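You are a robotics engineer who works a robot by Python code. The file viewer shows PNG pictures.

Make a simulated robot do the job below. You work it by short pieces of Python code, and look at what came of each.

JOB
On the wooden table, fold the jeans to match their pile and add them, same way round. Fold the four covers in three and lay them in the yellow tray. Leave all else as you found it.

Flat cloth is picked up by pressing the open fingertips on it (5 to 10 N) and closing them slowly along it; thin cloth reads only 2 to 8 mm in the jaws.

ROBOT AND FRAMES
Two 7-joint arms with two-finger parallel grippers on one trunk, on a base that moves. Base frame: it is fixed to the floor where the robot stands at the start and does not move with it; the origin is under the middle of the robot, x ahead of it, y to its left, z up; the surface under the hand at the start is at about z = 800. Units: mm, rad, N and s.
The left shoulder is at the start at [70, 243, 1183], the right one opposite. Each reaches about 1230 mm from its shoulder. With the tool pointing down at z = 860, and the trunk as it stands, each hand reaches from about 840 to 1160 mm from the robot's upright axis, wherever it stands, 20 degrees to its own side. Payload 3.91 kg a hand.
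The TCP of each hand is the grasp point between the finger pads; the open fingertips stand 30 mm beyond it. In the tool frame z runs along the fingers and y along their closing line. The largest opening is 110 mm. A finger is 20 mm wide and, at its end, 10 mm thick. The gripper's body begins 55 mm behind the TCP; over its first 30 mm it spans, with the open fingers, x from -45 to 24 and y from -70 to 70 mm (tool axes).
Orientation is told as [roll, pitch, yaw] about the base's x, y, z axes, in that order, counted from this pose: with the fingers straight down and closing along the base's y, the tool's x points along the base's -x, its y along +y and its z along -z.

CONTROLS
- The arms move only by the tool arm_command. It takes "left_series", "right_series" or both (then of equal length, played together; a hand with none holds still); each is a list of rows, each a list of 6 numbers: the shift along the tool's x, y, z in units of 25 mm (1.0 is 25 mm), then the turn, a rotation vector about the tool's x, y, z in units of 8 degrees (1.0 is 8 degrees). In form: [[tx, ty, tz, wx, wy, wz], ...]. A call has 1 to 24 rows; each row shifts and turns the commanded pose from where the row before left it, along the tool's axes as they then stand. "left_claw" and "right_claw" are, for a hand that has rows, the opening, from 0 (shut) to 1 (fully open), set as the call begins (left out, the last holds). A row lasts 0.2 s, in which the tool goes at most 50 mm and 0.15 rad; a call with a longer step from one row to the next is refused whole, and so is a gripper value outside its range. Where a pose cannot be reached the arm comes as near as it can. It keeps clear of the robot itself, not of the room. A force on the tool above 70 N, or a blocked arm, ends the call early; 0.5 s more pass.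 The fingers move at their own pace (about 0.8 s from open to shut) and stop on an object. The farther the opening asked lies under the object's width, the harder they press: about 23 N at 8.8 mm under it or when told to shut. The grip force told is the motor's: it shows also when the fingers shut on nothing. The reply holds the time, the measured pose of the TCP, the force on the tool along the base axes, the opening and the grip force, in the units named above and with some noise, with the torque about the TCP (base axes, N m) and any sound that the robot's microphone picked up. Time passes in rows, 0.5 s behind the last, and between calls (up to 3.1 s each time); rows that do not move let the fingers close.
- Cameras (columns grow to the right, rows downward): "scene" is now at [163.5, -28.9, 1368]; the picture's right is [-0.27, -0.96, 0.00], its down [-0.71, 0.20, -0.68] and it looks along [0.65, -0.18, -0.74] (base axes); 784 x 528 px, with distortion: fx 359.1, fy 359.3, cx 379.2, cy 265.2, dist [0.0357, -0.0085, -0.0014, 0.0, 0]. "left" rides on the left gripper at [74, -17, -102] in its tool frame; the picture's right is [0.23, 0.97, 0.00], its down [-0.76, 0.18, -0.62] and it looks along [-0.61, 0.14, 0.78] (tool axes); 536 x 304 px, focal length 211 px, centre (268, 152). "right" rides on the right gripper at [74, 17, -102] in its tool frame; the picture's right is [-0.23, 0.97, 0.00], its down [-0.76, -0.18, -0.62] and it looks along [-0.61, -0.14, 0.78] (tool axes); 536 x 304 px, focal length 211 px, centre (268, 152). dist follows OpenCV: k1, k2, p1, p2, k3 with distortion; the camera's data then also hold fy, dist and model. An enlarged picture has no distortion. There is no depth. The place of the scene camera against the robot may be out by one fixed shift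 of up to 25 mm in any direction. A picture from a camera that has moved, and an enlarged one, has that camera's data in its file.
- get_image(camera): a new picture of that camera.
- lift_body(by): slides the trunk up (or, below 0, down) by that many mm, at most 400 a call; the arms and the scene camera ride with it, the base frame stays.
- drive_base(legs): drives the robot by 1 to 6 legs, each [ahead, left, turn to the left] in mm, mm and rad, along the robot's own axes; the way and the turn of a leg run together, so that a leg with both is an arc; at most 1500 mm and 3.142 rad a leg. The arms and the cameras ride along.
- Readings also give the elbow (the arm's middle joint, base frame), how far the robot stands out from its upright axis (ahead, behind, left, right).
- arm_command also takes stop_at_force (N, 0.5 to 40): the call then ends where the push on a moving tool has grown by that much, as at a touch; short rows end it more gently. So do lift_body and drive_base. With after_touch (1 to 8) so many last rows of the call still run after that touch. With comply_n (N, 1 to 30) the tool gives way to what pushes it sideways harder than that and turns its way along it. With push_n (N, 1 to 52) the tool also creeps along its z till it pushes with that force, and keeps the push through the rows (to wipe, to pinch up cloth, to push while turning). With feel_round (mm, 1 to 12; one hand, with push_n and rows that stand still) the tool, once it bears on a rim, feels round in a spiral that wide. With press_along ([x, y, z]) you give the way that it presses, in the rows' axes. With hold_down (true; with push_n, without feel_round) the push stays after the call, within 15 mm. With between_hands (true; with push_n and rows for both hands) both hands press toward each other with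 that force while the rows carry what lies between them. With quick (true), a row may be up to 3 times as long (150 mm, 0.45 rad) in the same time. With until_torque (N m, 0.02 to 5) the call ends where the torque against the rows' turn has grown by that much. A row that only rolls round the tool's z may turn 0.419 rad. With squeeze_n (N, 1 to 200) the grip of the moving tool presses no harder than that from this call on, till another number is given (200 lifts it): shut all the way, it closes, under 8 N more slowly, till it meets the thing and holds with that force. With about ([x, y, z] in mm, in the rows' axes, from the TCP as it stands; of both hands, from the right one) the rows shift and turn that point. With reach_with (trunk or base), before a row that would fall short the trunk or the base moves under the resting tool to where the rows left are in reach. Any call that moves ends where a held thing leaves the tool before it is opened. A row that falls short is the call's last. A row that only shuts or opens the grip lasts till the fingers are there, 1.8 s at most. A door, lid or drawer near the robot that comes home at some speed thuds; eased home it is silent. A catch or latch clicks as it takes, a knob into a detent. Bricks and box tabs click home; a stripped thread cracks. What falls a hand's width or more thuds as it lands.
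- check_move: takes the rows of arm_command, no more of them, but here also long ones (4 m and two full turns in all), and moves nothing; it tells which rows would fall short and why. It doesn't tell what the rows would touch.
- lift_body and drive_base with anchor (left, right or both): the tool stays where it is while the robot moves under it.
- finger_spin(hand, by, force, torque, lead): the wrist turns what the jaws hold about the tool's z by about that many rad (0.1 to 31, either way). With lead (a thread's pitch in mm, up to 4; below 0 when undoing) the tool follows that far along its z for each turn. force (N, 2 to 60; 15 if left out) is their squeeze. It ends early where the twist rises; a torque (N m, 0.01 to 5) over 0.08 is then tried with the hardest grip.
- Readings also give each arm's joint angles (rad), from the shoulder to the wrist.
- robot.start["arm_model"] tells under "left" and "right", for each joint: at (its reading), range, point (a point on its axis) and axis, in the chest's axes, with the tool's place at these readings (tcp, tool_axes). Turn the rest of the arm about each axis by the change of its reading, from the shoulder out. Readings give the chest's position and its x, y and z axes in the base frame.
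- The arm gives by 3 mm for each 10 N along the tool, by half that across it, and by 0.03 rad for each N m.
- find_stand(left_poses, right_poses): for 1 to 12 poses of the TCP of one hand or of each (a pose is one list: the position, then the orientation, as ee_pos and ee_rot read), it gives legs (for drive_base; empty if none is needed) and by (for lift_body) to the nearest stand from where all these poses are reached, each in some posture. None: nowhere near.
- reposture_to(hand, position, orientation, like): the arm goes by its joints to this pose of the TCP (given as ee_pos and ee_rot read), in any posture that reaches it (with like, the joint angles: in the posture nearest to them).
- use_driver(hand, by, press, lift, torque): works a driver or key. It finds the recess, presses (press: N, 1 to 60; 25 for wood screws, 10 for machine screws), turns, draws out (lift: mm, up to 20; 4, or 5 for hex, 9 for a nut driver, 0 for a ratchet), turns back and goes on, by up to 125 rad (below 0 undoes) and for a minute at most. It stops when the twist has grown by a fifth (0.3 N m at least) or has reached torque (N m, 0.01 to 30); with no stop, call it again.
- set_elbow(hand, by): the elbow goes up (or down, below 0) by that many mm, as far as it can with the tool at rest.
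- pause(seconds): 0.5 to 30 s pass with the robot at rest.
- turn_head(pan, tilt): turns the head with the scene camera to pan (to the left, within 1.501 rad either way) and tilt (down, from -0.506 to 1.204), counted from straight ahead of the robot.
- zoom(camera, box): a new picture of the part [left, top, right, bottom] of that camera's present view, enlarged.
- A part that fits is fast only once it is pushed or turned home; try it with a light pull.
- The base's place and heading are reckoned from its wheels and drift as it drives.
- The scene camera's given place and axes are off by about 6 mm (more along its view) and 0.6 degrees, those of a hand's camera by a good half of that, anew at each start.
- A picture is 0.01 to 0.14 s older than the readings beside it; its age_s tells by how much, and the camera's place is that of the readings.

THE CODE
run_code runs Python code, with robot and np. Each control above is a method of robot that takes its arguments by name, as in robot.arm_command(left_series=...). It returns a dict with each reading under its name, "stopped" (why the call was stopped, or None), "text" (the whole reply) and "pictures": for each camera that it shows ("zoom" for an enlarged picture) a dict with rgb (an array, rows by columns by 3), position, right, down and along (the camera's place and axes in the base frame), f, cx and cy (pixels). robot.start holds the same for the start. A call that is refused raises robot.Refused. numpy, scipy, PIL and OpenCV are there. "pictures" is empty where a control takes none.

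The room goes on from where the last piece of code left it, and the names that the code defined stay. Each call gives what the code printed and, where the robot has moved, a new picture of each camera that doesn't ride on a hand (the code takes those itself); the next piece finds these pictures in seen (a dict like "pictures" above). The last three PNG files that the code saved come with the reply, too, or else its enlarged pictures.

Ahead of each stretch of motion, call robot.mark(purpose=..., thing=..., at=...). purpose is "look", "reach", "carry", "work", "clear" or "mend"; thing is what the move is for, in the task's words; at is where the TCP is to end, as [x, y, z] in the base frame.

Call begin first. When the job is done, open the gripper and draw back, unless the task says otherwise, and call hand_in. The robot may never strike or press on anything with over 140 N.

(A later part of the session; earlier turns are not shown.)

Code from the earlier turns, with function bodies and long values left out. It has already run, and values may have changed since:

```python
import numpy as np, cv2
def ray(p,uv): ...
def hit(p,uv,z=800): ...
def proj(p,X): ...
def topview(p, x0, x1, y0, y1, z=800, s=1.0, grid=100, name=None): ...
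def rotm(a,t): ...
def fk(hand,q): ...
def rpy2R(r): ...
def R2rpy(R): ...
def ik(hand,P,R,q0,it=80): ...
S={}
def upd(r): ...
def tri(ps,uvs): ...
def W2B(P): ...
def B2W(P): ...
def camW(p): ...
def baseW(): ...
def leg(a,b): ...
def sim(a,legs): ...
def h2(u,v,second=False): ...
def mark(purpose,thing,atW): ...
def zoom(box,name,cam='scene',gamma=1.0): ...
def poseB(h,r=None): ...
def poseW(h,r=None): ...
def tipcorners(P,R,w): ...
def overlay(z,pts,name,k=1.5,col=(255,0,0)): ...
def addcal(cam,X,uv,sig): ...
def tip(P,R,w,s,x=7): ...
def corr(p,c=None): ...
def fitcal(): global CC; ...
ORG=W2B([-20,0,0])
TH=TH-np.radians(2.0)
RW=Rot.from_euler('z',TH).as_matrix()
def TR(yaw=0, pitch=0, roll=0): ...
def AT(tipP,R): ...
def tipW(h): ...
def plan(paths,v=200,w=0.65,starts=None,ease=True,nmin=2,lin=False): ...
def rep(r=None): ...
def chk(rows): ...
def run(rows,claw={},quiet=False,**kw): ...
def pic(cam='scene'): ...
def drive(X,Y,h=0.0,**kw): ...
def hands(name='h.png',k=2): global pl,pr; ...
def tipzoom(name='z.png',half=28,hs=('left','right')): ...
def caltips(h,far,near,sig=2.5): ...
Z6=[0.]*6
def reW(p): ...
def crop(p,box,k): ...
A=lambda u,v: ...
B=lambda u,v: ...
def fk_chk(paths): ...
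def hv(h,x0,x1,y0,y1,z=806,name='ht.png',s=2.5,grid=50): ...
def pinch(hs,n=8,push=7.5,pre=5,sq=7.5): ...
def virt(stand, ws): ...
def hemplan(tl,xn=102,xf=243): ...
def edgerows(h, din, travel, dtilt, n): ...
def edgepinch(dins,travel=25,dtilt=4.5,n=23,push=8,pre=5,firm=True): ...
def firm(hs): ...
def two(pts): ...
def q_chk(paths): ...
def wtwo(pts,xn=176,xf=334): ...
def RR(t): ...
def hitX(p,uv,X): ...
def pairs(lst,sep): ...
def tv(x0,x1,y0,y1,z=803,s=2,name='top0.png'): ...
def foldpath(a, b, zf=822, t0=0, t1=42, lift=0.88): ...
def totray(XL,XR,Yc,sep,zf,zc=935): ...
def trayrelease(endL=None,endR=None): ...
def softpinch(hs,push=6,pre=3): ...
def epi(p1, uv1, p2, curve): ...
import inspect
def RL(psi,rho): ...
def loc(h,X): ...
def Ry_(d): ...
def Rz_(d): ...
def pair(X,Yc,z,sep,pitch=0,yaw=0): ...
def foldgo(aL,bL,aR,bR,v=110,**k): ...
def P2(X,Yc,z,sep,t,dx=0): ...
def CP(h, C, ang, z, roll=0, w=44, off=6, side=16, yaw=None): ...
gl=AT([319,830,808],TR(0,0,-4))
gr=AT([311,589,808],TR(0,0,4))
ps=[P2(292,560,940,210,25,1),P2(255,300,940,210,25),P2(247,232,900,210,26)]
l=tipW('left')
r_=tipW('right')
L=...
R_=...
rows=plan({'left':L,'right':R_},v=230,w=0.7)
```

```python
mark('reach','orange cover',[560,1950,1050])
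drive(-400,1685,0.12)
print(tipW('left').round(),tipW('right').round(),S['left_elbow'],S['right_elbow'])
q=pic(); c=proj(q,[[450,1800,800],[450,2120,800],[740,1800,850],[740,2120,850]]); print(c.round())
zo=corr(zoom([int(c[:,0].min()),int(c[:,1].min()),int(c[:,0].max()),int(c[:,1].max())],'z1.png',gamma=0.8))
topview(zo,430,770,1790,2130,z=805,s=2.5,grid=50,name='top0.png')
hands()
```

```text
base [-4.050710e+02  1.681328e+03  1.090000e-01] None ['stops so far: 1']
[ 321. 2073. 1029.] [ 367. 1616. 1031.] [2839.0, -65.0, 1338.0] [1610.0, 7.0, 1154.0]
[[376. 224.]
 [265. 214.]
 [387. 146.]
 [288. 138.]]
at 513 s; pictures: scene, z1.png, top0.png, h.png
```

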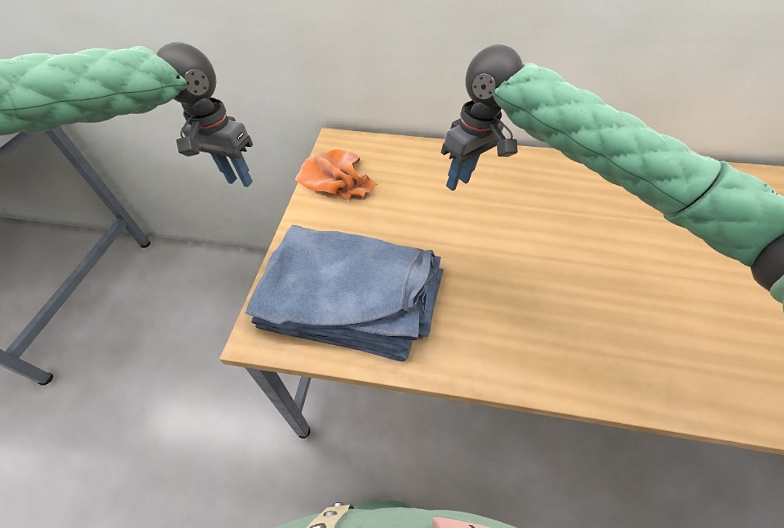

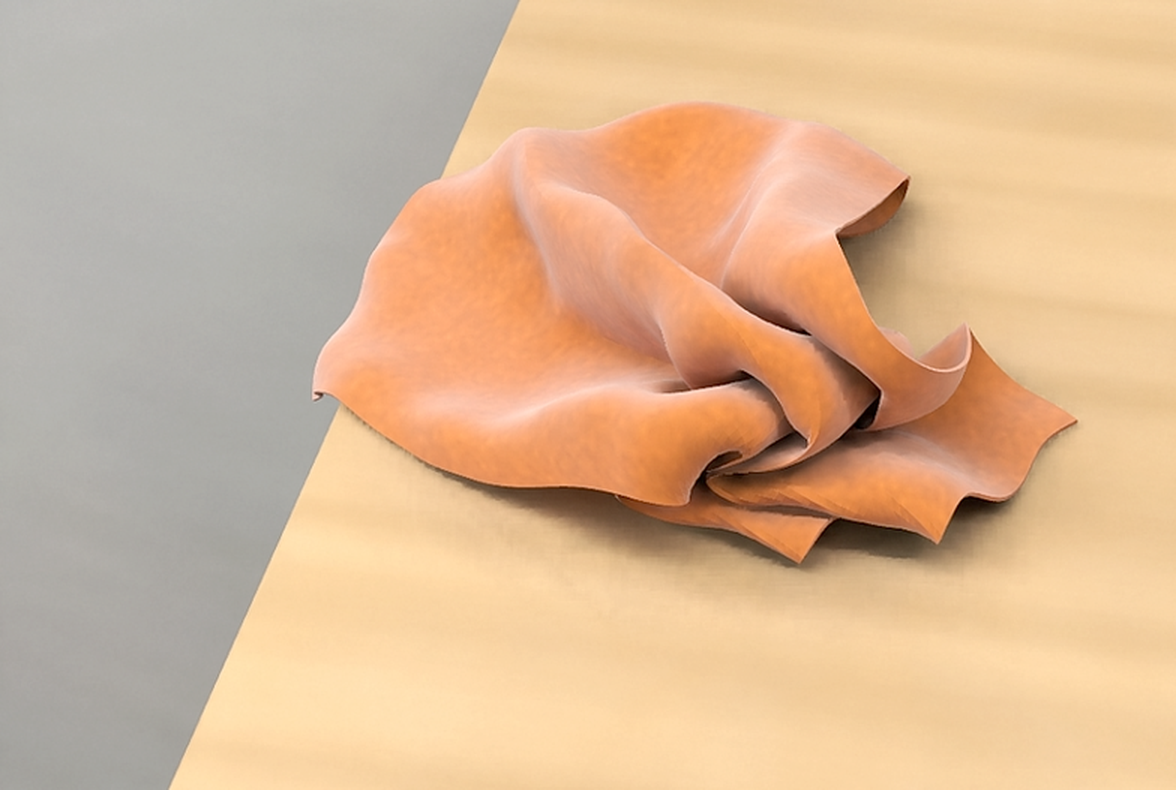

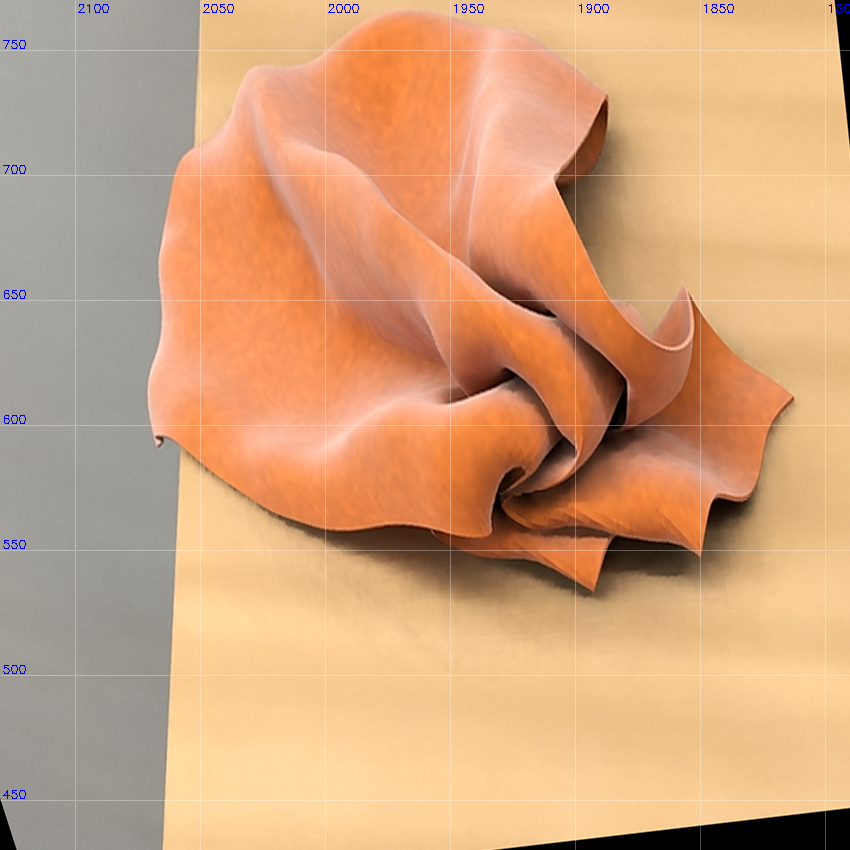

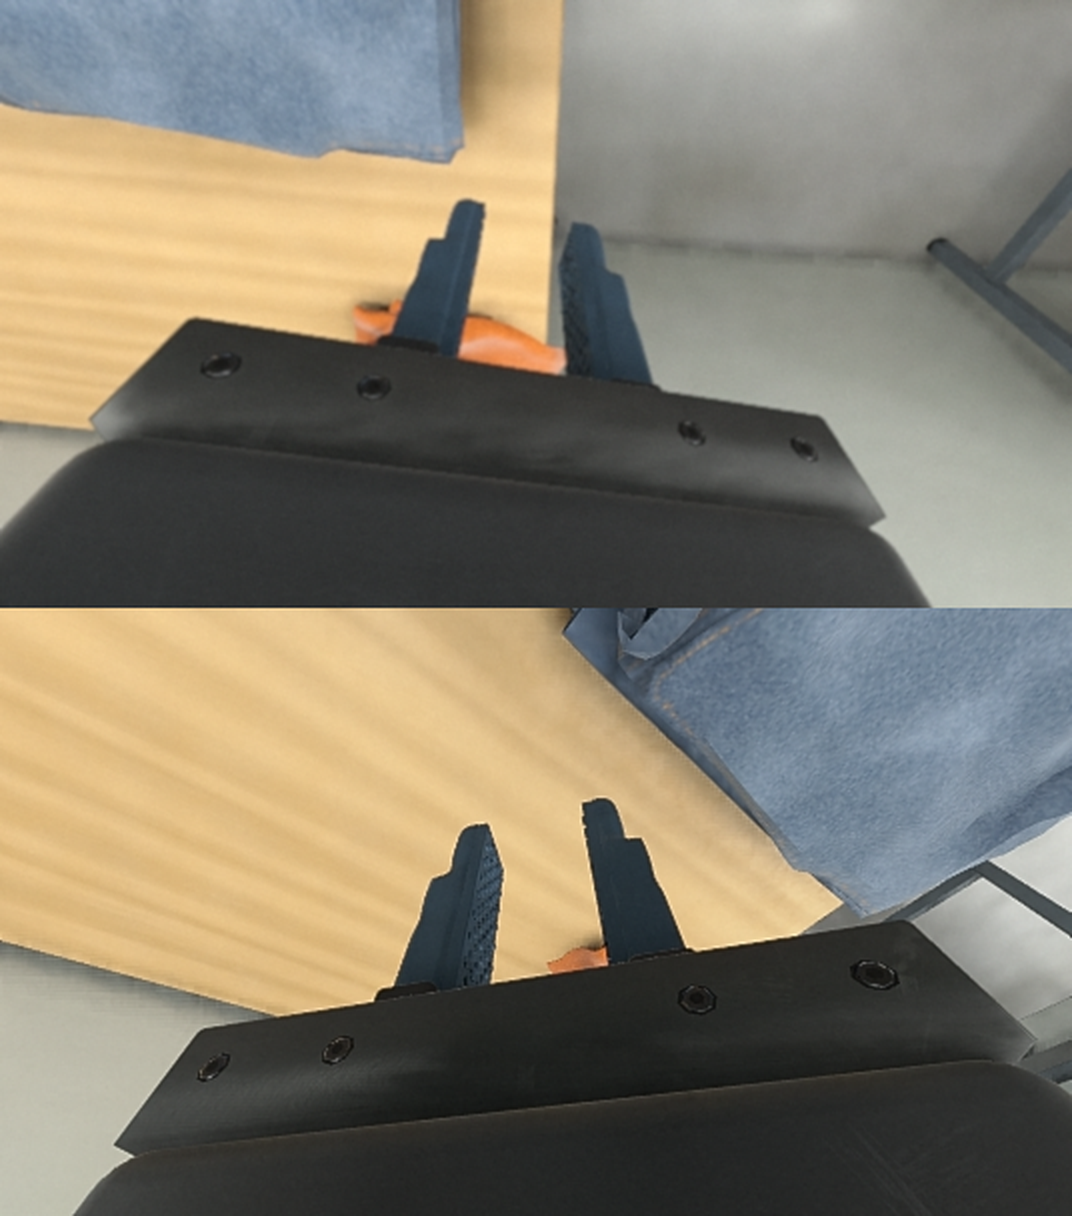

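```python
q=pic()
print(hit(q,[[220,358],[500,403.5],[783,448],[322,128],[783,166]],800.5).round())
topview(q,-100,900,1000,2200,z=800.5,s=0.9,grid=100,name='top0.png')
z1=corr(zoom([230,210,470,375],'z1.png',gamma=0.8))
```

```text
[[  22. 2084.  800.]
 [  -3. 1492.  800.]
 [ -18.  989.  800.]
 [ 883. 2046.  800.]
 [ 830.  578.  800.]]
at 513 s; pictures: top0.png, z1.png
```

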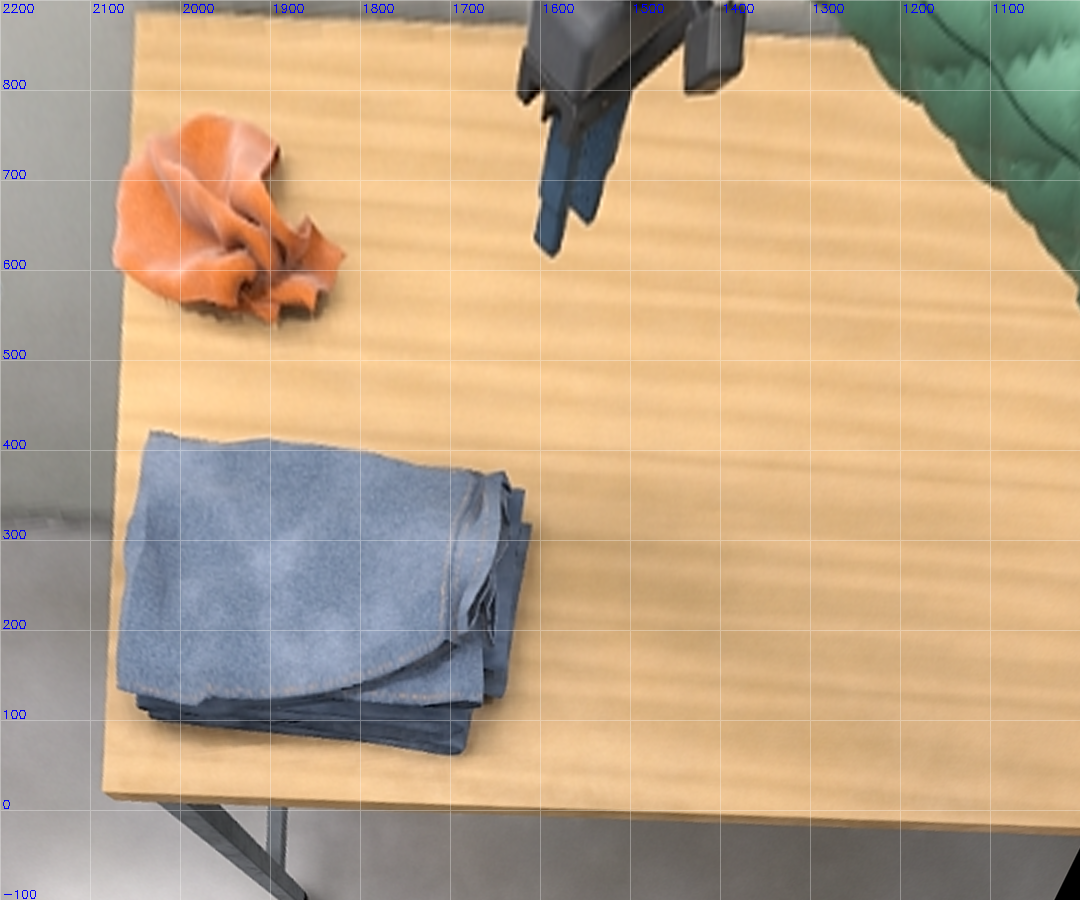

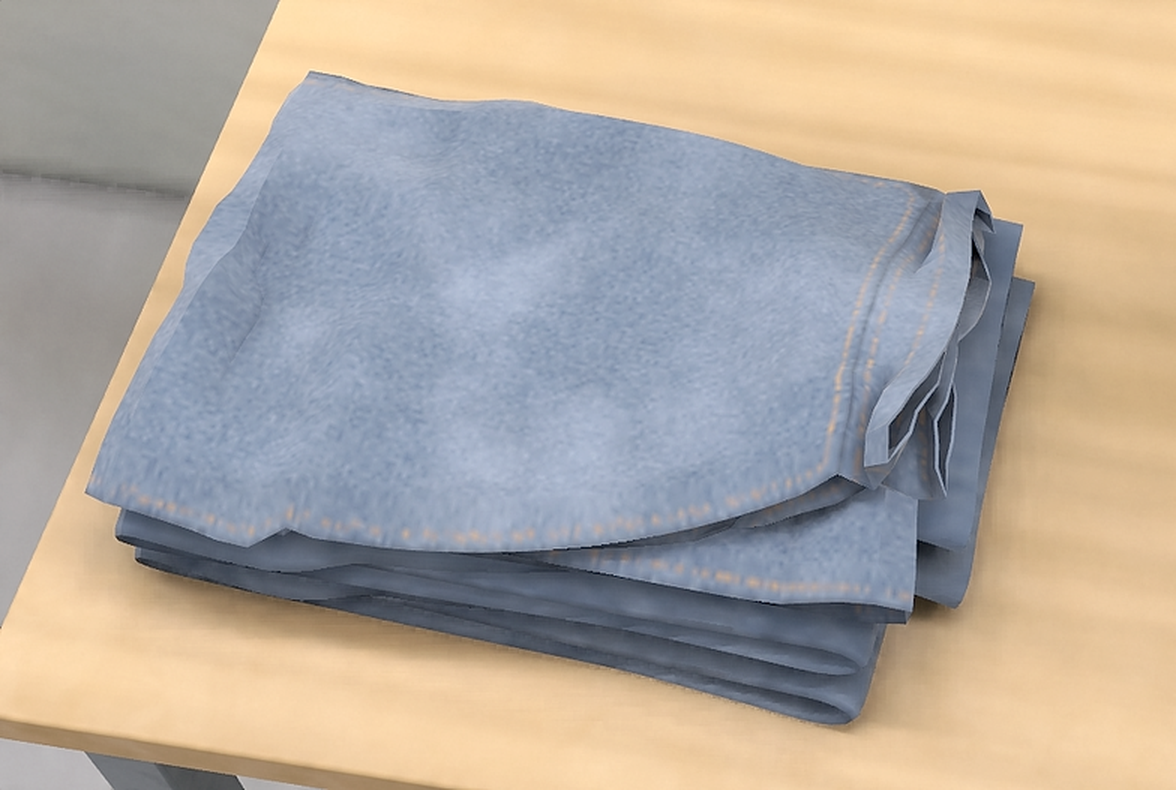

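```python
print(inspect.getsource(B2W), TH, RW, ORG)
def reanchor(c,c2,deg):
    # W' = Rz(deg)(W-c)+c2
    global RW,ORG,TH
    Rz=Rz_(deg); c=np.array([c[0],c[1],0.]); c2=np.array([c2[0],c2[1],0.])
    ORG=W2B(c)-RW@Rz.T@c2; RW=RW@Rz.T; TH=TH-np.radians(deg)
reanchor((22,2084),(-33,2090),2.09)
print(baseW().round(3)); q=pic()
print(hit(q,[[220,358],[500,403.5],[783,448],[322,128],[783,166]],800.5).round(), 'foot',hit(q,[[305,437]],0).round())
zo=corr(zoom([325,160,385,205],'z1.png',gamma=1.0))
zo2=corr(zoom([290,140,390,207],'z2.png',gamma=1.0))
topview(zo2,440,760,1800,2120,z=808,s=2.6,grid=50,name='top0.png');
```

```text
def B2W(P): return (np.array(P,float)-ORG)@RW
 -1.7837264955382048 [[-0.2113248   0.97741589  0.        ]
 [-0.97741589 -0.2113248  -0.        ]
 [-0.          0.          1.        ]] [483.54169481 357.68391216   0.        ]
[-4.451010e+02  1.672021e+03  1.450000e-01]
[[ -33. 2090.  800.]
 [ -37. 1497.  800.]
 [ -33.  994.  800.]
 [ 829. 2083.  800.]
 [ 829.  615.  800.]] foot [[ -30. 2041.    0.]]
at 513 s; pictures: z1.png, z2.png, top0.png
```

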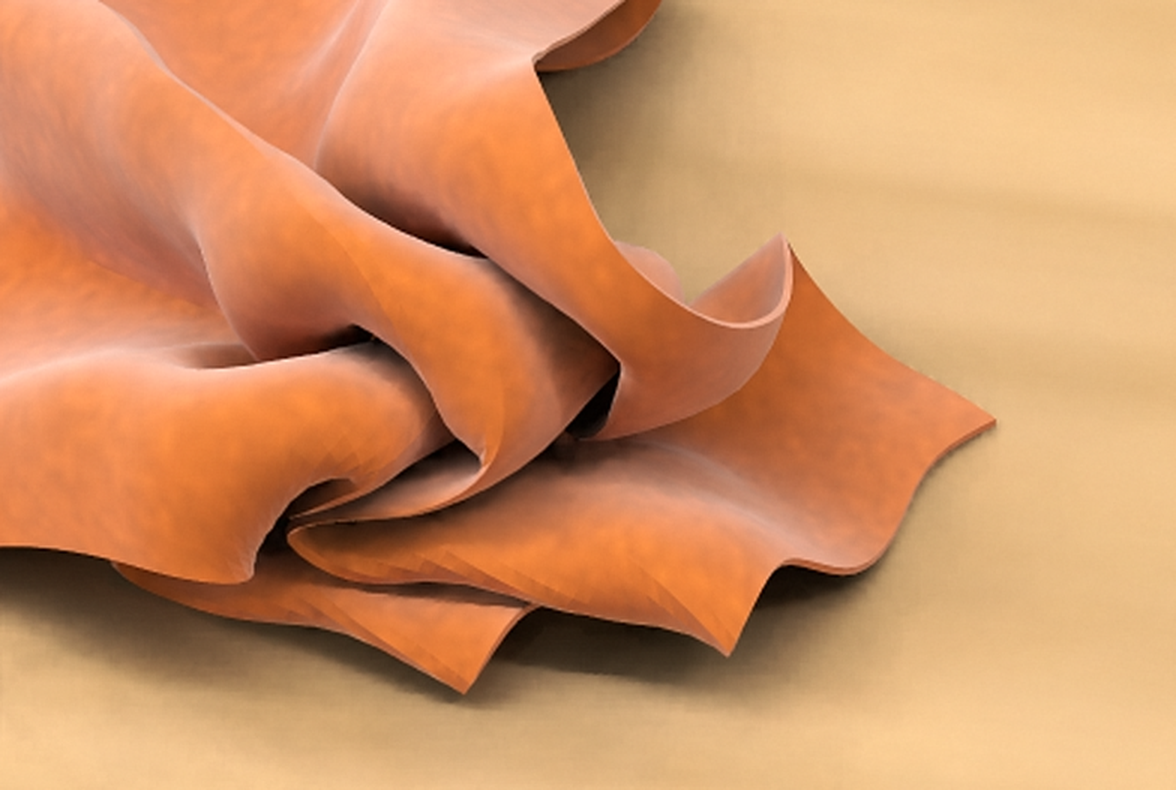

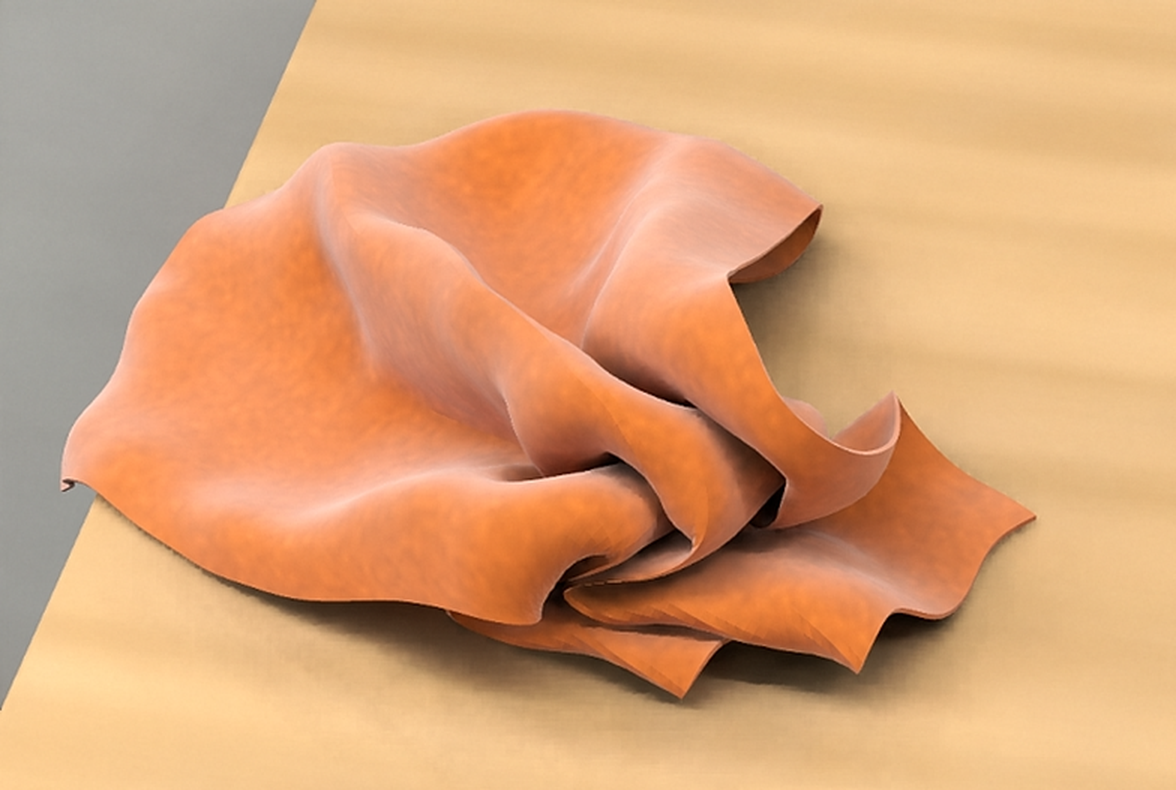

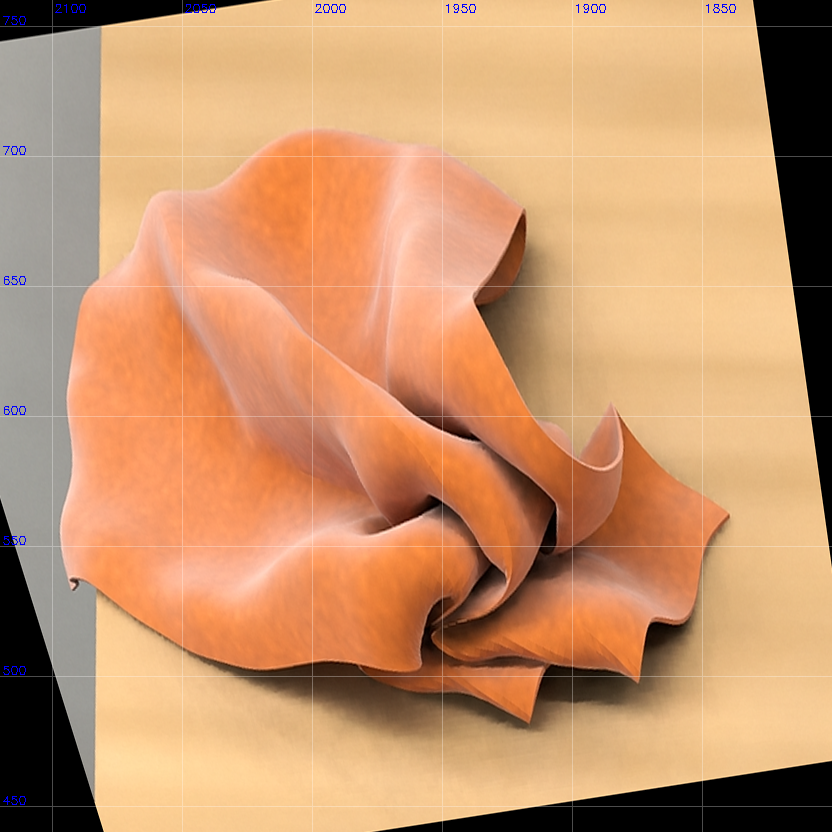

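```python
uD=np.array([-0.8,0.6,0]); sD=np.array([0.6,0.8,0]); D=np.array([561,1840,0.])
hD=AT(D+14*sD+12*uD+[0,0,872],TR(53))
st=(-395,1676,0.14)
print(q_chk({'right':virt(st,[hD,(hD[0]+[0,0,-75],hD[1])])}))
mark('reach','orange cover',hD[0])
drive(*st)
rows=plan({'right':[AT([490,1760,975],TR(52,0,2)),hD]},v=200)
if 'every row' in chk(rows): run(rows,claw={'right':.38})
pr=hv('right',450,690,1780,1980,z=803,s=3.2,grid=25)
z3=zoom([150,0,400,170],'z3.png',cam='right',gamma=0.9)
z1=corr(zoom([320,160,400,220],'z1.png',gamma=1.0))
```

```text
OK
base [-3.918850e+02  1.671335e+03  1.390000e-01] None ['stops so far: 1']
10 rows: every row is in reach
L tip [ 319.3 2089.  1027.9] rpy [ -5.   -1.5 -12.2] F [-0.1 -0.   0.1] w 29.2 g 0.0 elb [ -94. 2394. 1338.]
R tip [ 558.4 1857.5  873.5] rpy [ 0.  -0.2 52.9] F [0.2 0.  0.4] w 42.0 g 0.2 elb [ 199. 1495. 1154.]
t 516.9 stopped None ["right joints allow a turn about the tool's z of: [3.316, -2.967]", 'stops so far: 1']
at 517 s; pictures: scene, ht.png, z3.png, z1.png
```

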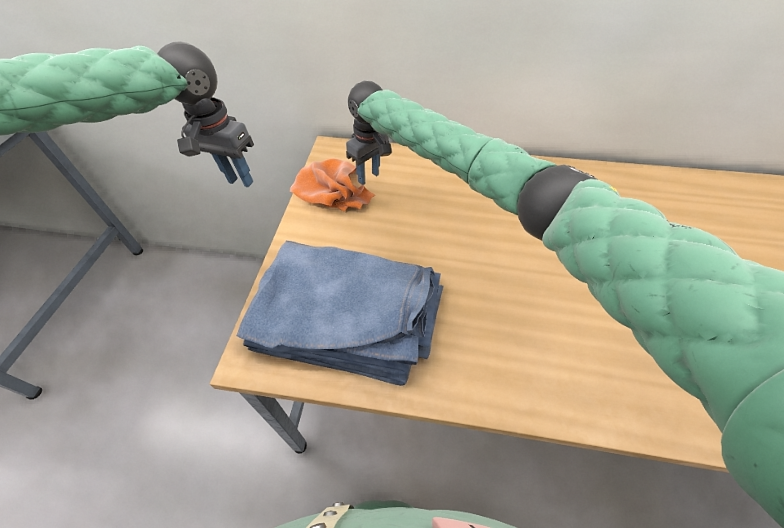

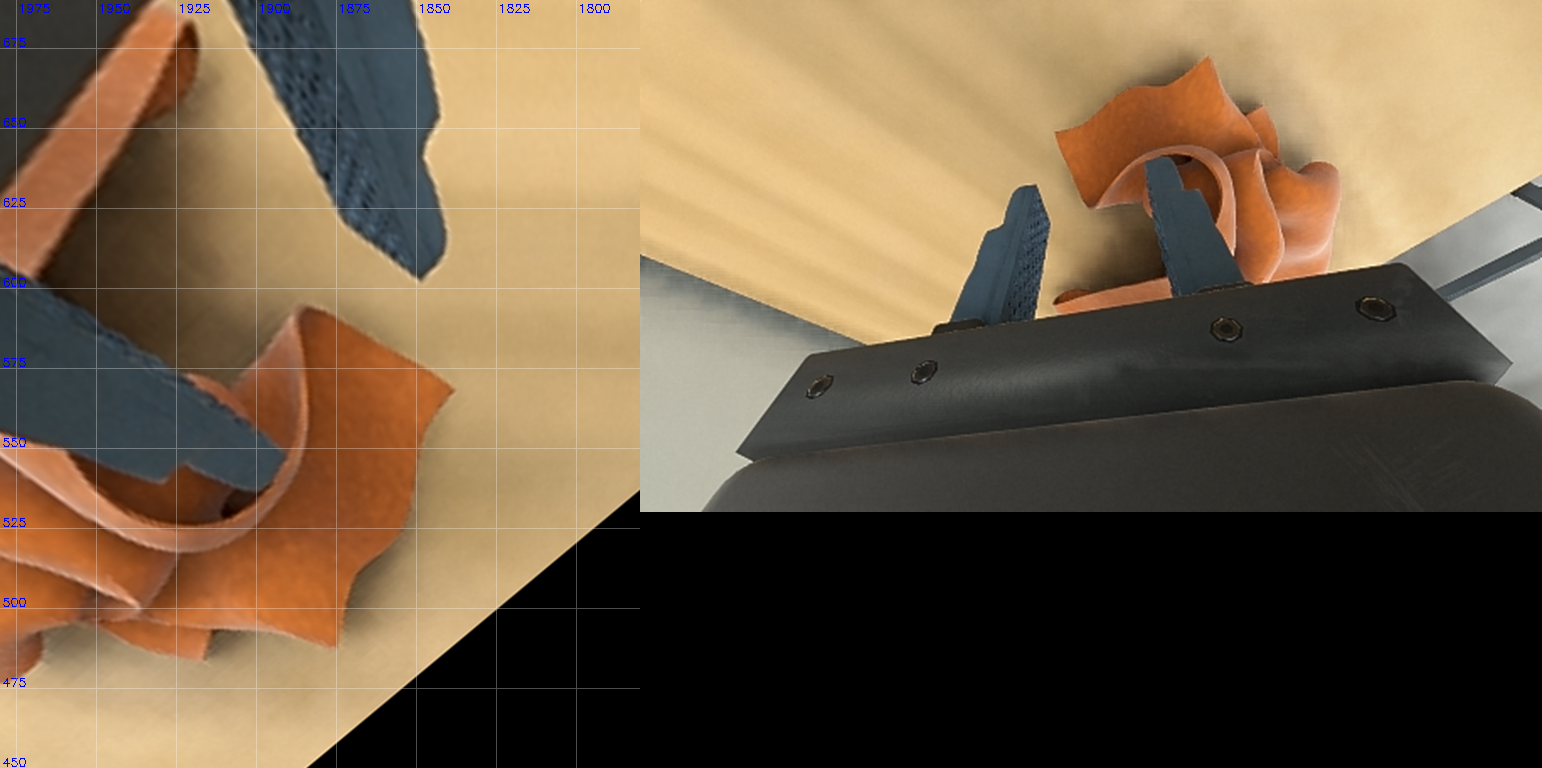

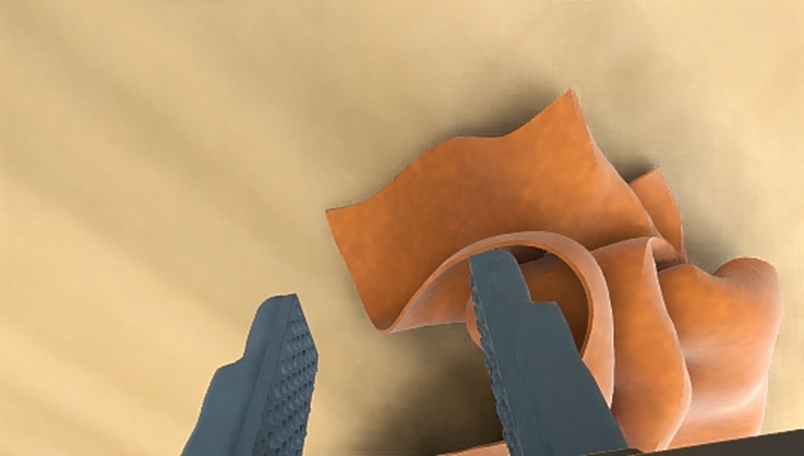

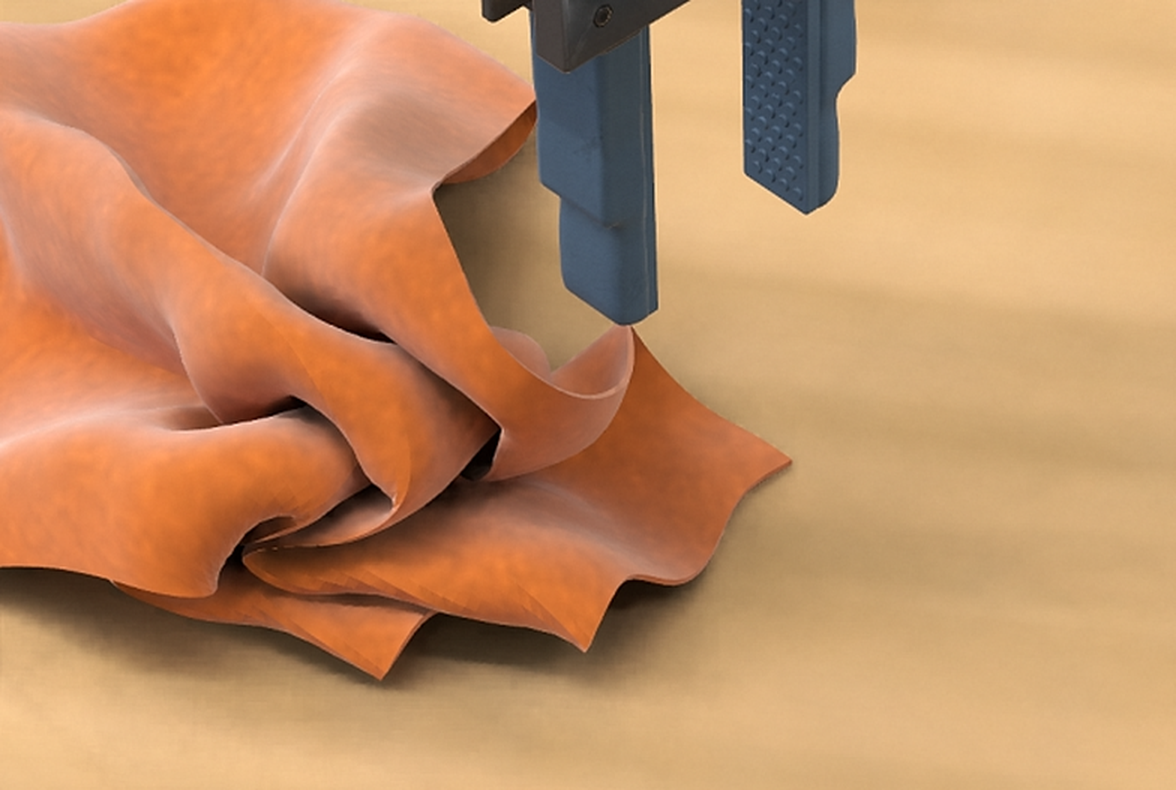

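```python
lp=[(385,332),(410,300),(440,268),(480,243),(530,235),(570,245),(595,280),(598,330)]
for uv in [(630,340),(628,375),(605,394),(575,397),(545,380),(500,340)]: print(uv,epi(z1,uv,z3,lp))
print(tri([z1,z3],[B(792,461),B(326,210)]))
```

```text
(630, 340) (array([ 576., 1877.,  827.]), 0.0, array([394., 321.]))
(628, 375) (array([ 562., 1875.,  831.]), 0.0, array([417., 293.]))
(605, 394) (array([ 579., 1884.,  808.]), 0.0, array([402., 311.]))
(575, 397) (array([ 518., 1877.,  863.]), 0.1, array([542., 238.]))
(545, 380) (array([ 514., 1882.,  870.]), 0.1, array([574., 251.]))
(500, 340) (array([ 517., 1892.,  877.]), 0.1, array([596., 295.]))
(array([ 567.35409809, 1838.49903074,  804.67746244]), [0.5, 0.5])
at 517 s; pictures: none, as the robot has not moved
```

```python
uD=np.array([-0.866,0.5,0]); sD=np.array([0.5,0.866,0]); D=np.array([567.5,1838.5,0.])
G=D+12*sD+13*uD
gD=AT(G+[0,0,805],TR(60))
mark('reach','orange cover',gD[0])
rows=plan({'right':[AT(G-11*sD+[0,0,858],TR(58)),AT(G-9*sD+[0,0,824],TR(60)),gD]},v=80)
if 'every row' in chk(rows):
    run(rows,claw={'right':.36},quiet=True)
    edgepinch({'right':uD},travel=16,dtilt=0,n=16,push=7,pre=3,firm=False)
    run({'right':[Z6]},claw={'right':0},squeeze_n=12)
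z3=zoom([150,0,400,170],'z3.png',cam='right',gamma=0.9)
z1=corr(zoom([320,160,400,220],'z1.png',gamma=1.0))
```

```text
6 rows: every row is in reach
pressed [(array([ 562.2, 1856. ,  801.6]), [-0.7, -0.5, 6.3], [0.14, -0.01, 0.02])]
soft 525.3 [(array([ 549.1, 1864.1,  801.7]), 3.1, 7.5)]
L tip [ 319.  2089.4 1028.2] rpy [ -5.1  -1.5 -12.2] F [-0.4 -0.   0.2] w 29.2 g 0.1 elb [ -94. 2394. 1338.]
R tip [ 549.2 1864.2  801.6] rpy [ 0.   0.1 60.4] F [ 1.2 -0.4  6.7] w 3.1 g 10.8 elb [ 182. 1523. 1128.]
t 525.9 stopped None ['left_mean force: [0.03, 0.47, 0.07]', 'right_mean force: [-0.79, -1.34, 6.88]', "right joints allow a turn about the tool's z of: [3.491, -2.793]", 'stops so far: 1']
at 526 s; pictures: scene, z3.png, z1.png
```

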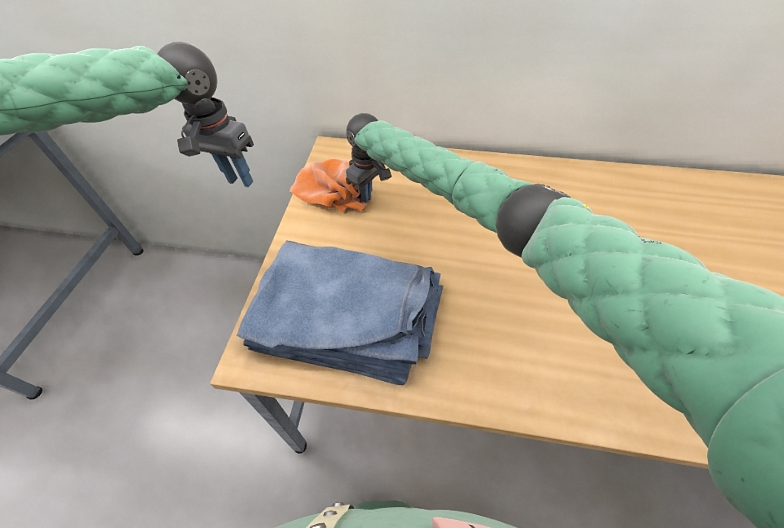

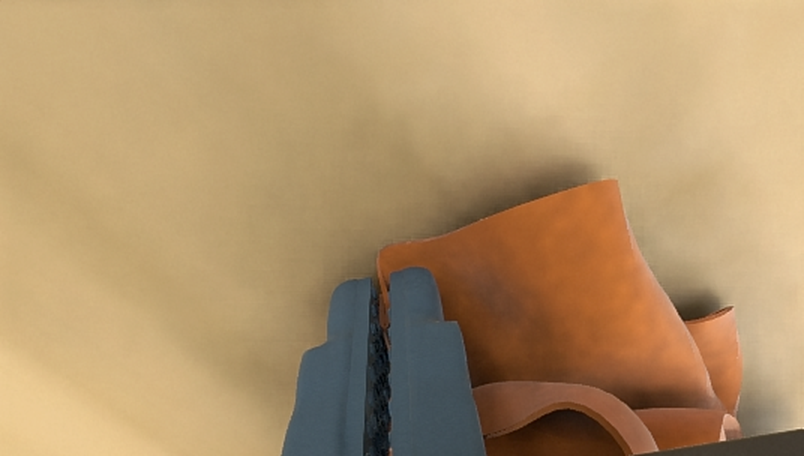

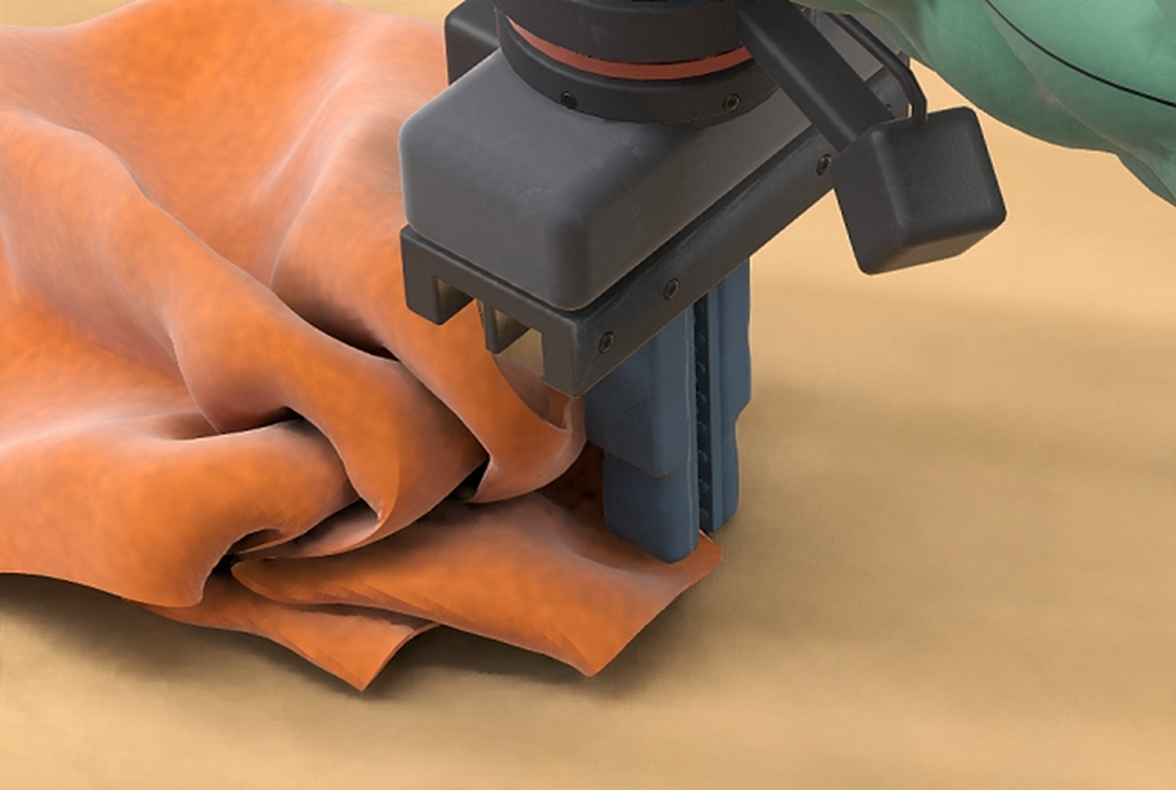

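```python
R_=[AT([552,1850,900],TR(63)),AT([540,1790,1080],TR(78,0,5)),AT([510,1715,1245],TR(90,0,10))]
L=[AT([335,2075,1035],TR(-25,0,-15)),AT([385,2020,1050],RL(35,45)),AT([430,1930,1060],RL(20,68))]
mark('work','orange cover',R_[-1][0])
rows=plan({'left':L,'right':R_},v=150)
if 'every row' in chk(rows): run(rows,claw={'left':0.3})
upd(robot.pause(seconds=3))
q=pic(); c=proj(q,[[510,1715,1270],[510,1715,800]]); print(c)
z1=corr(zoom([340,20,520,230],'z1.png',gamma=1.0))
hands()
```

```text
17 rows: every row is in reach
L tip [ 430.4 1927.2 1060.3] rpy [ -0.3 -68.1 -69.7] F [-0.3 -0.9  0.3] w 33.1 g 0.0 elb [ -92. 2352. 1183.]
R tip [ 507.4 1712.9 1241.6] rpy [-0.1 -9.8 89.6] F [ 0.   0.3 -0.6] w 3.1 g 11.2 elb [ 221. 1290. 1287.]
t 530.4 stopped None ["left joints allow a turn about the tool's z of: [1.92, -4.538]", "right joints allow a turn about the tool's z of: [3.491, -2.443]", 'stops so far: 1']
[[435.44219371  28.61406053]
 [414.47961723 214.42835148]]
at 535 s; pictures: scene, z1.png, h.png
```

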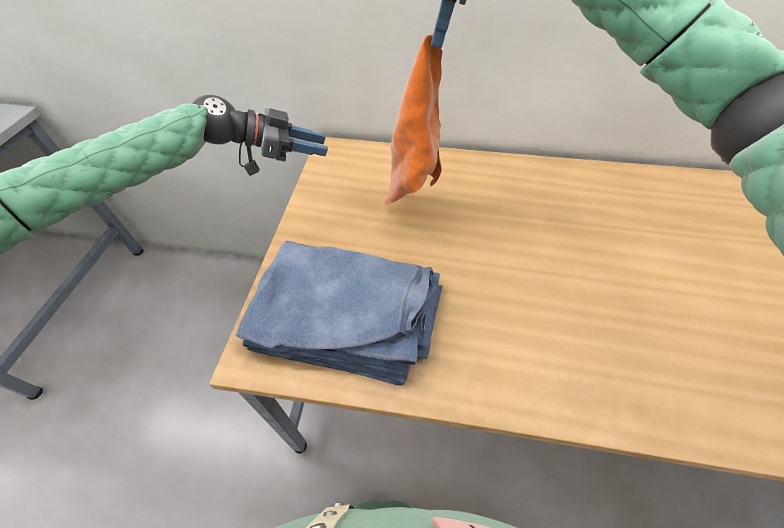

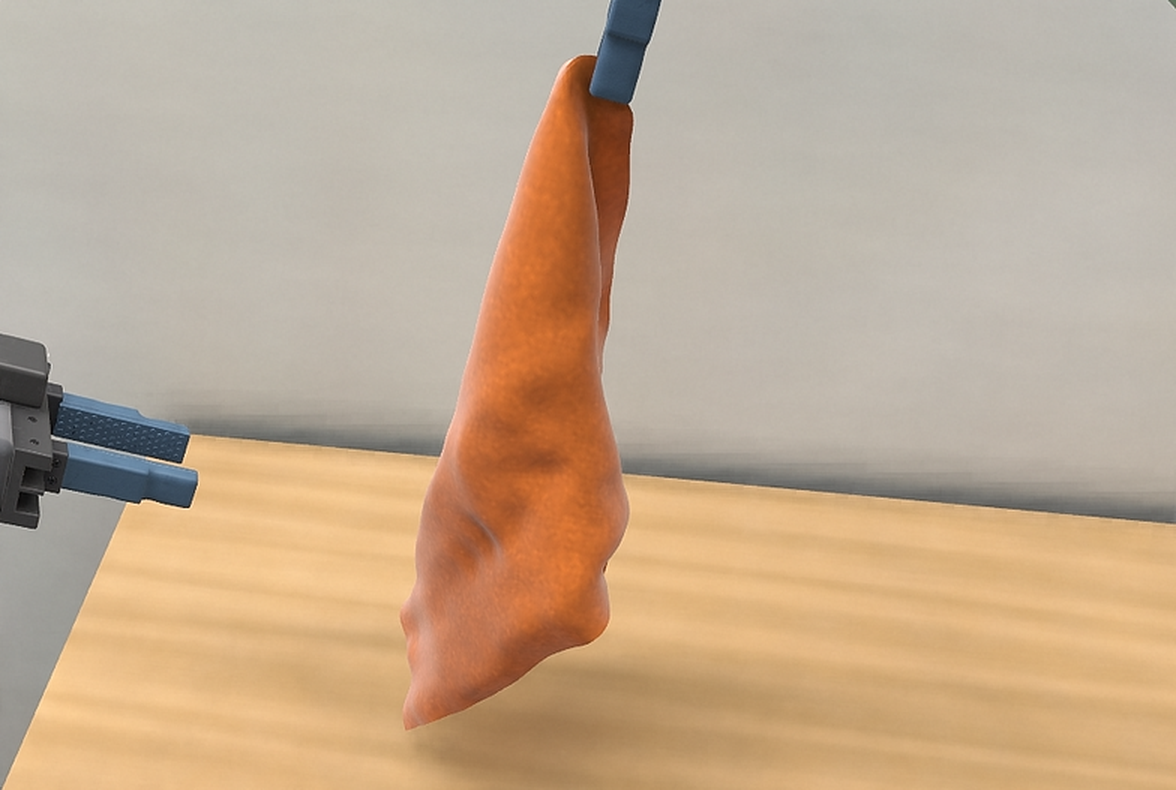

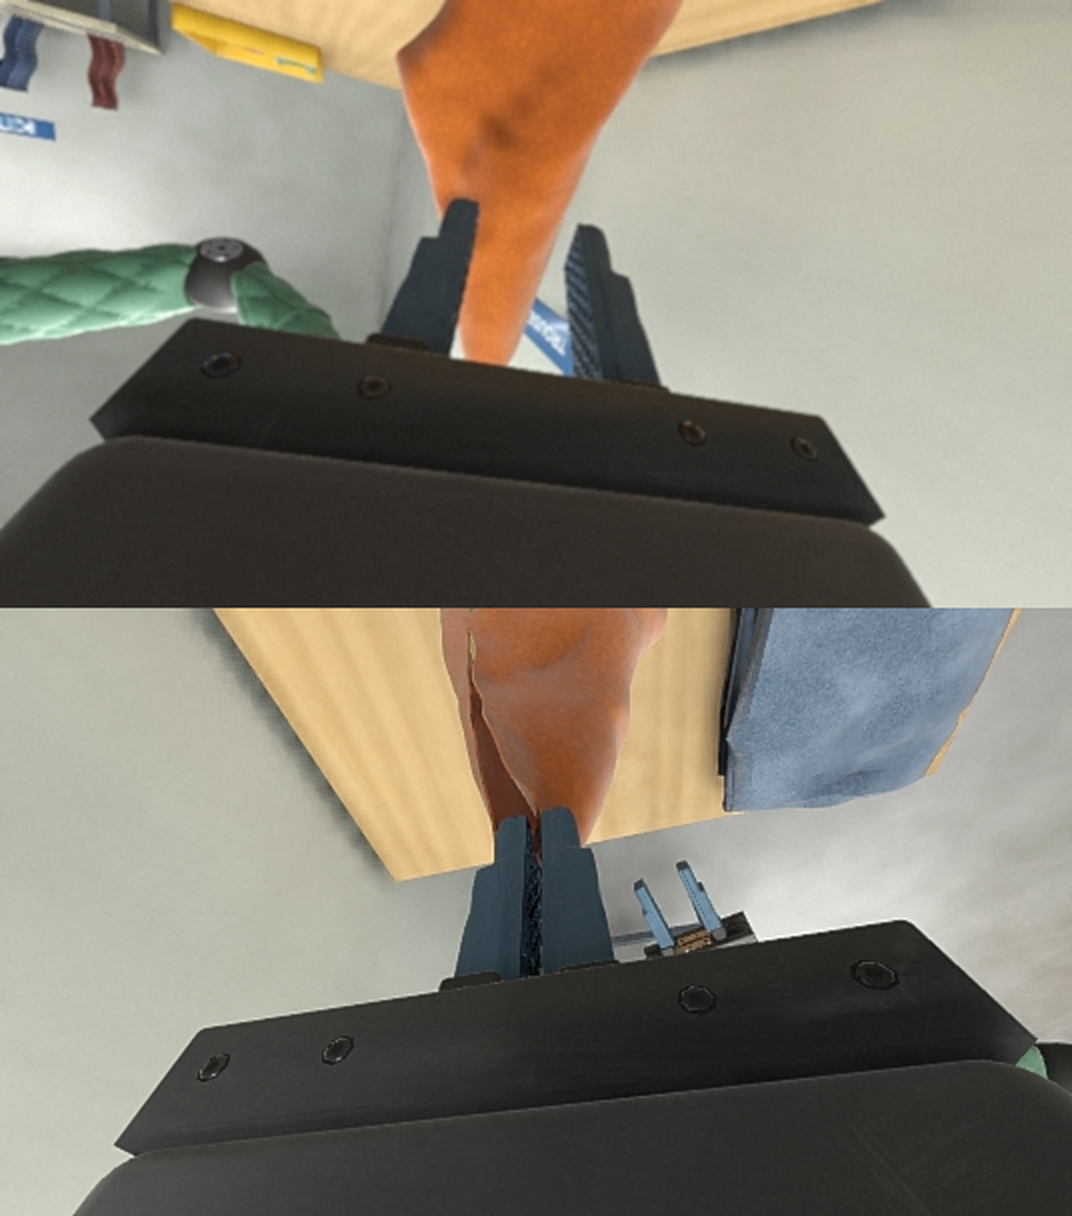

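```python
z3=zoom([190,0,350,120],'z3.png',cam='right',gamma=0.8)
z1=corr(zoom([370,90,470,215],'z1.png',gamma=1.0))
print(S['right_joint angles'])
```

```text
[1.344, 0.476, -1.042, 1.475, 1.391, -1.805, -0.511]
at 536 s; pictures: z3.png, z1.png
```

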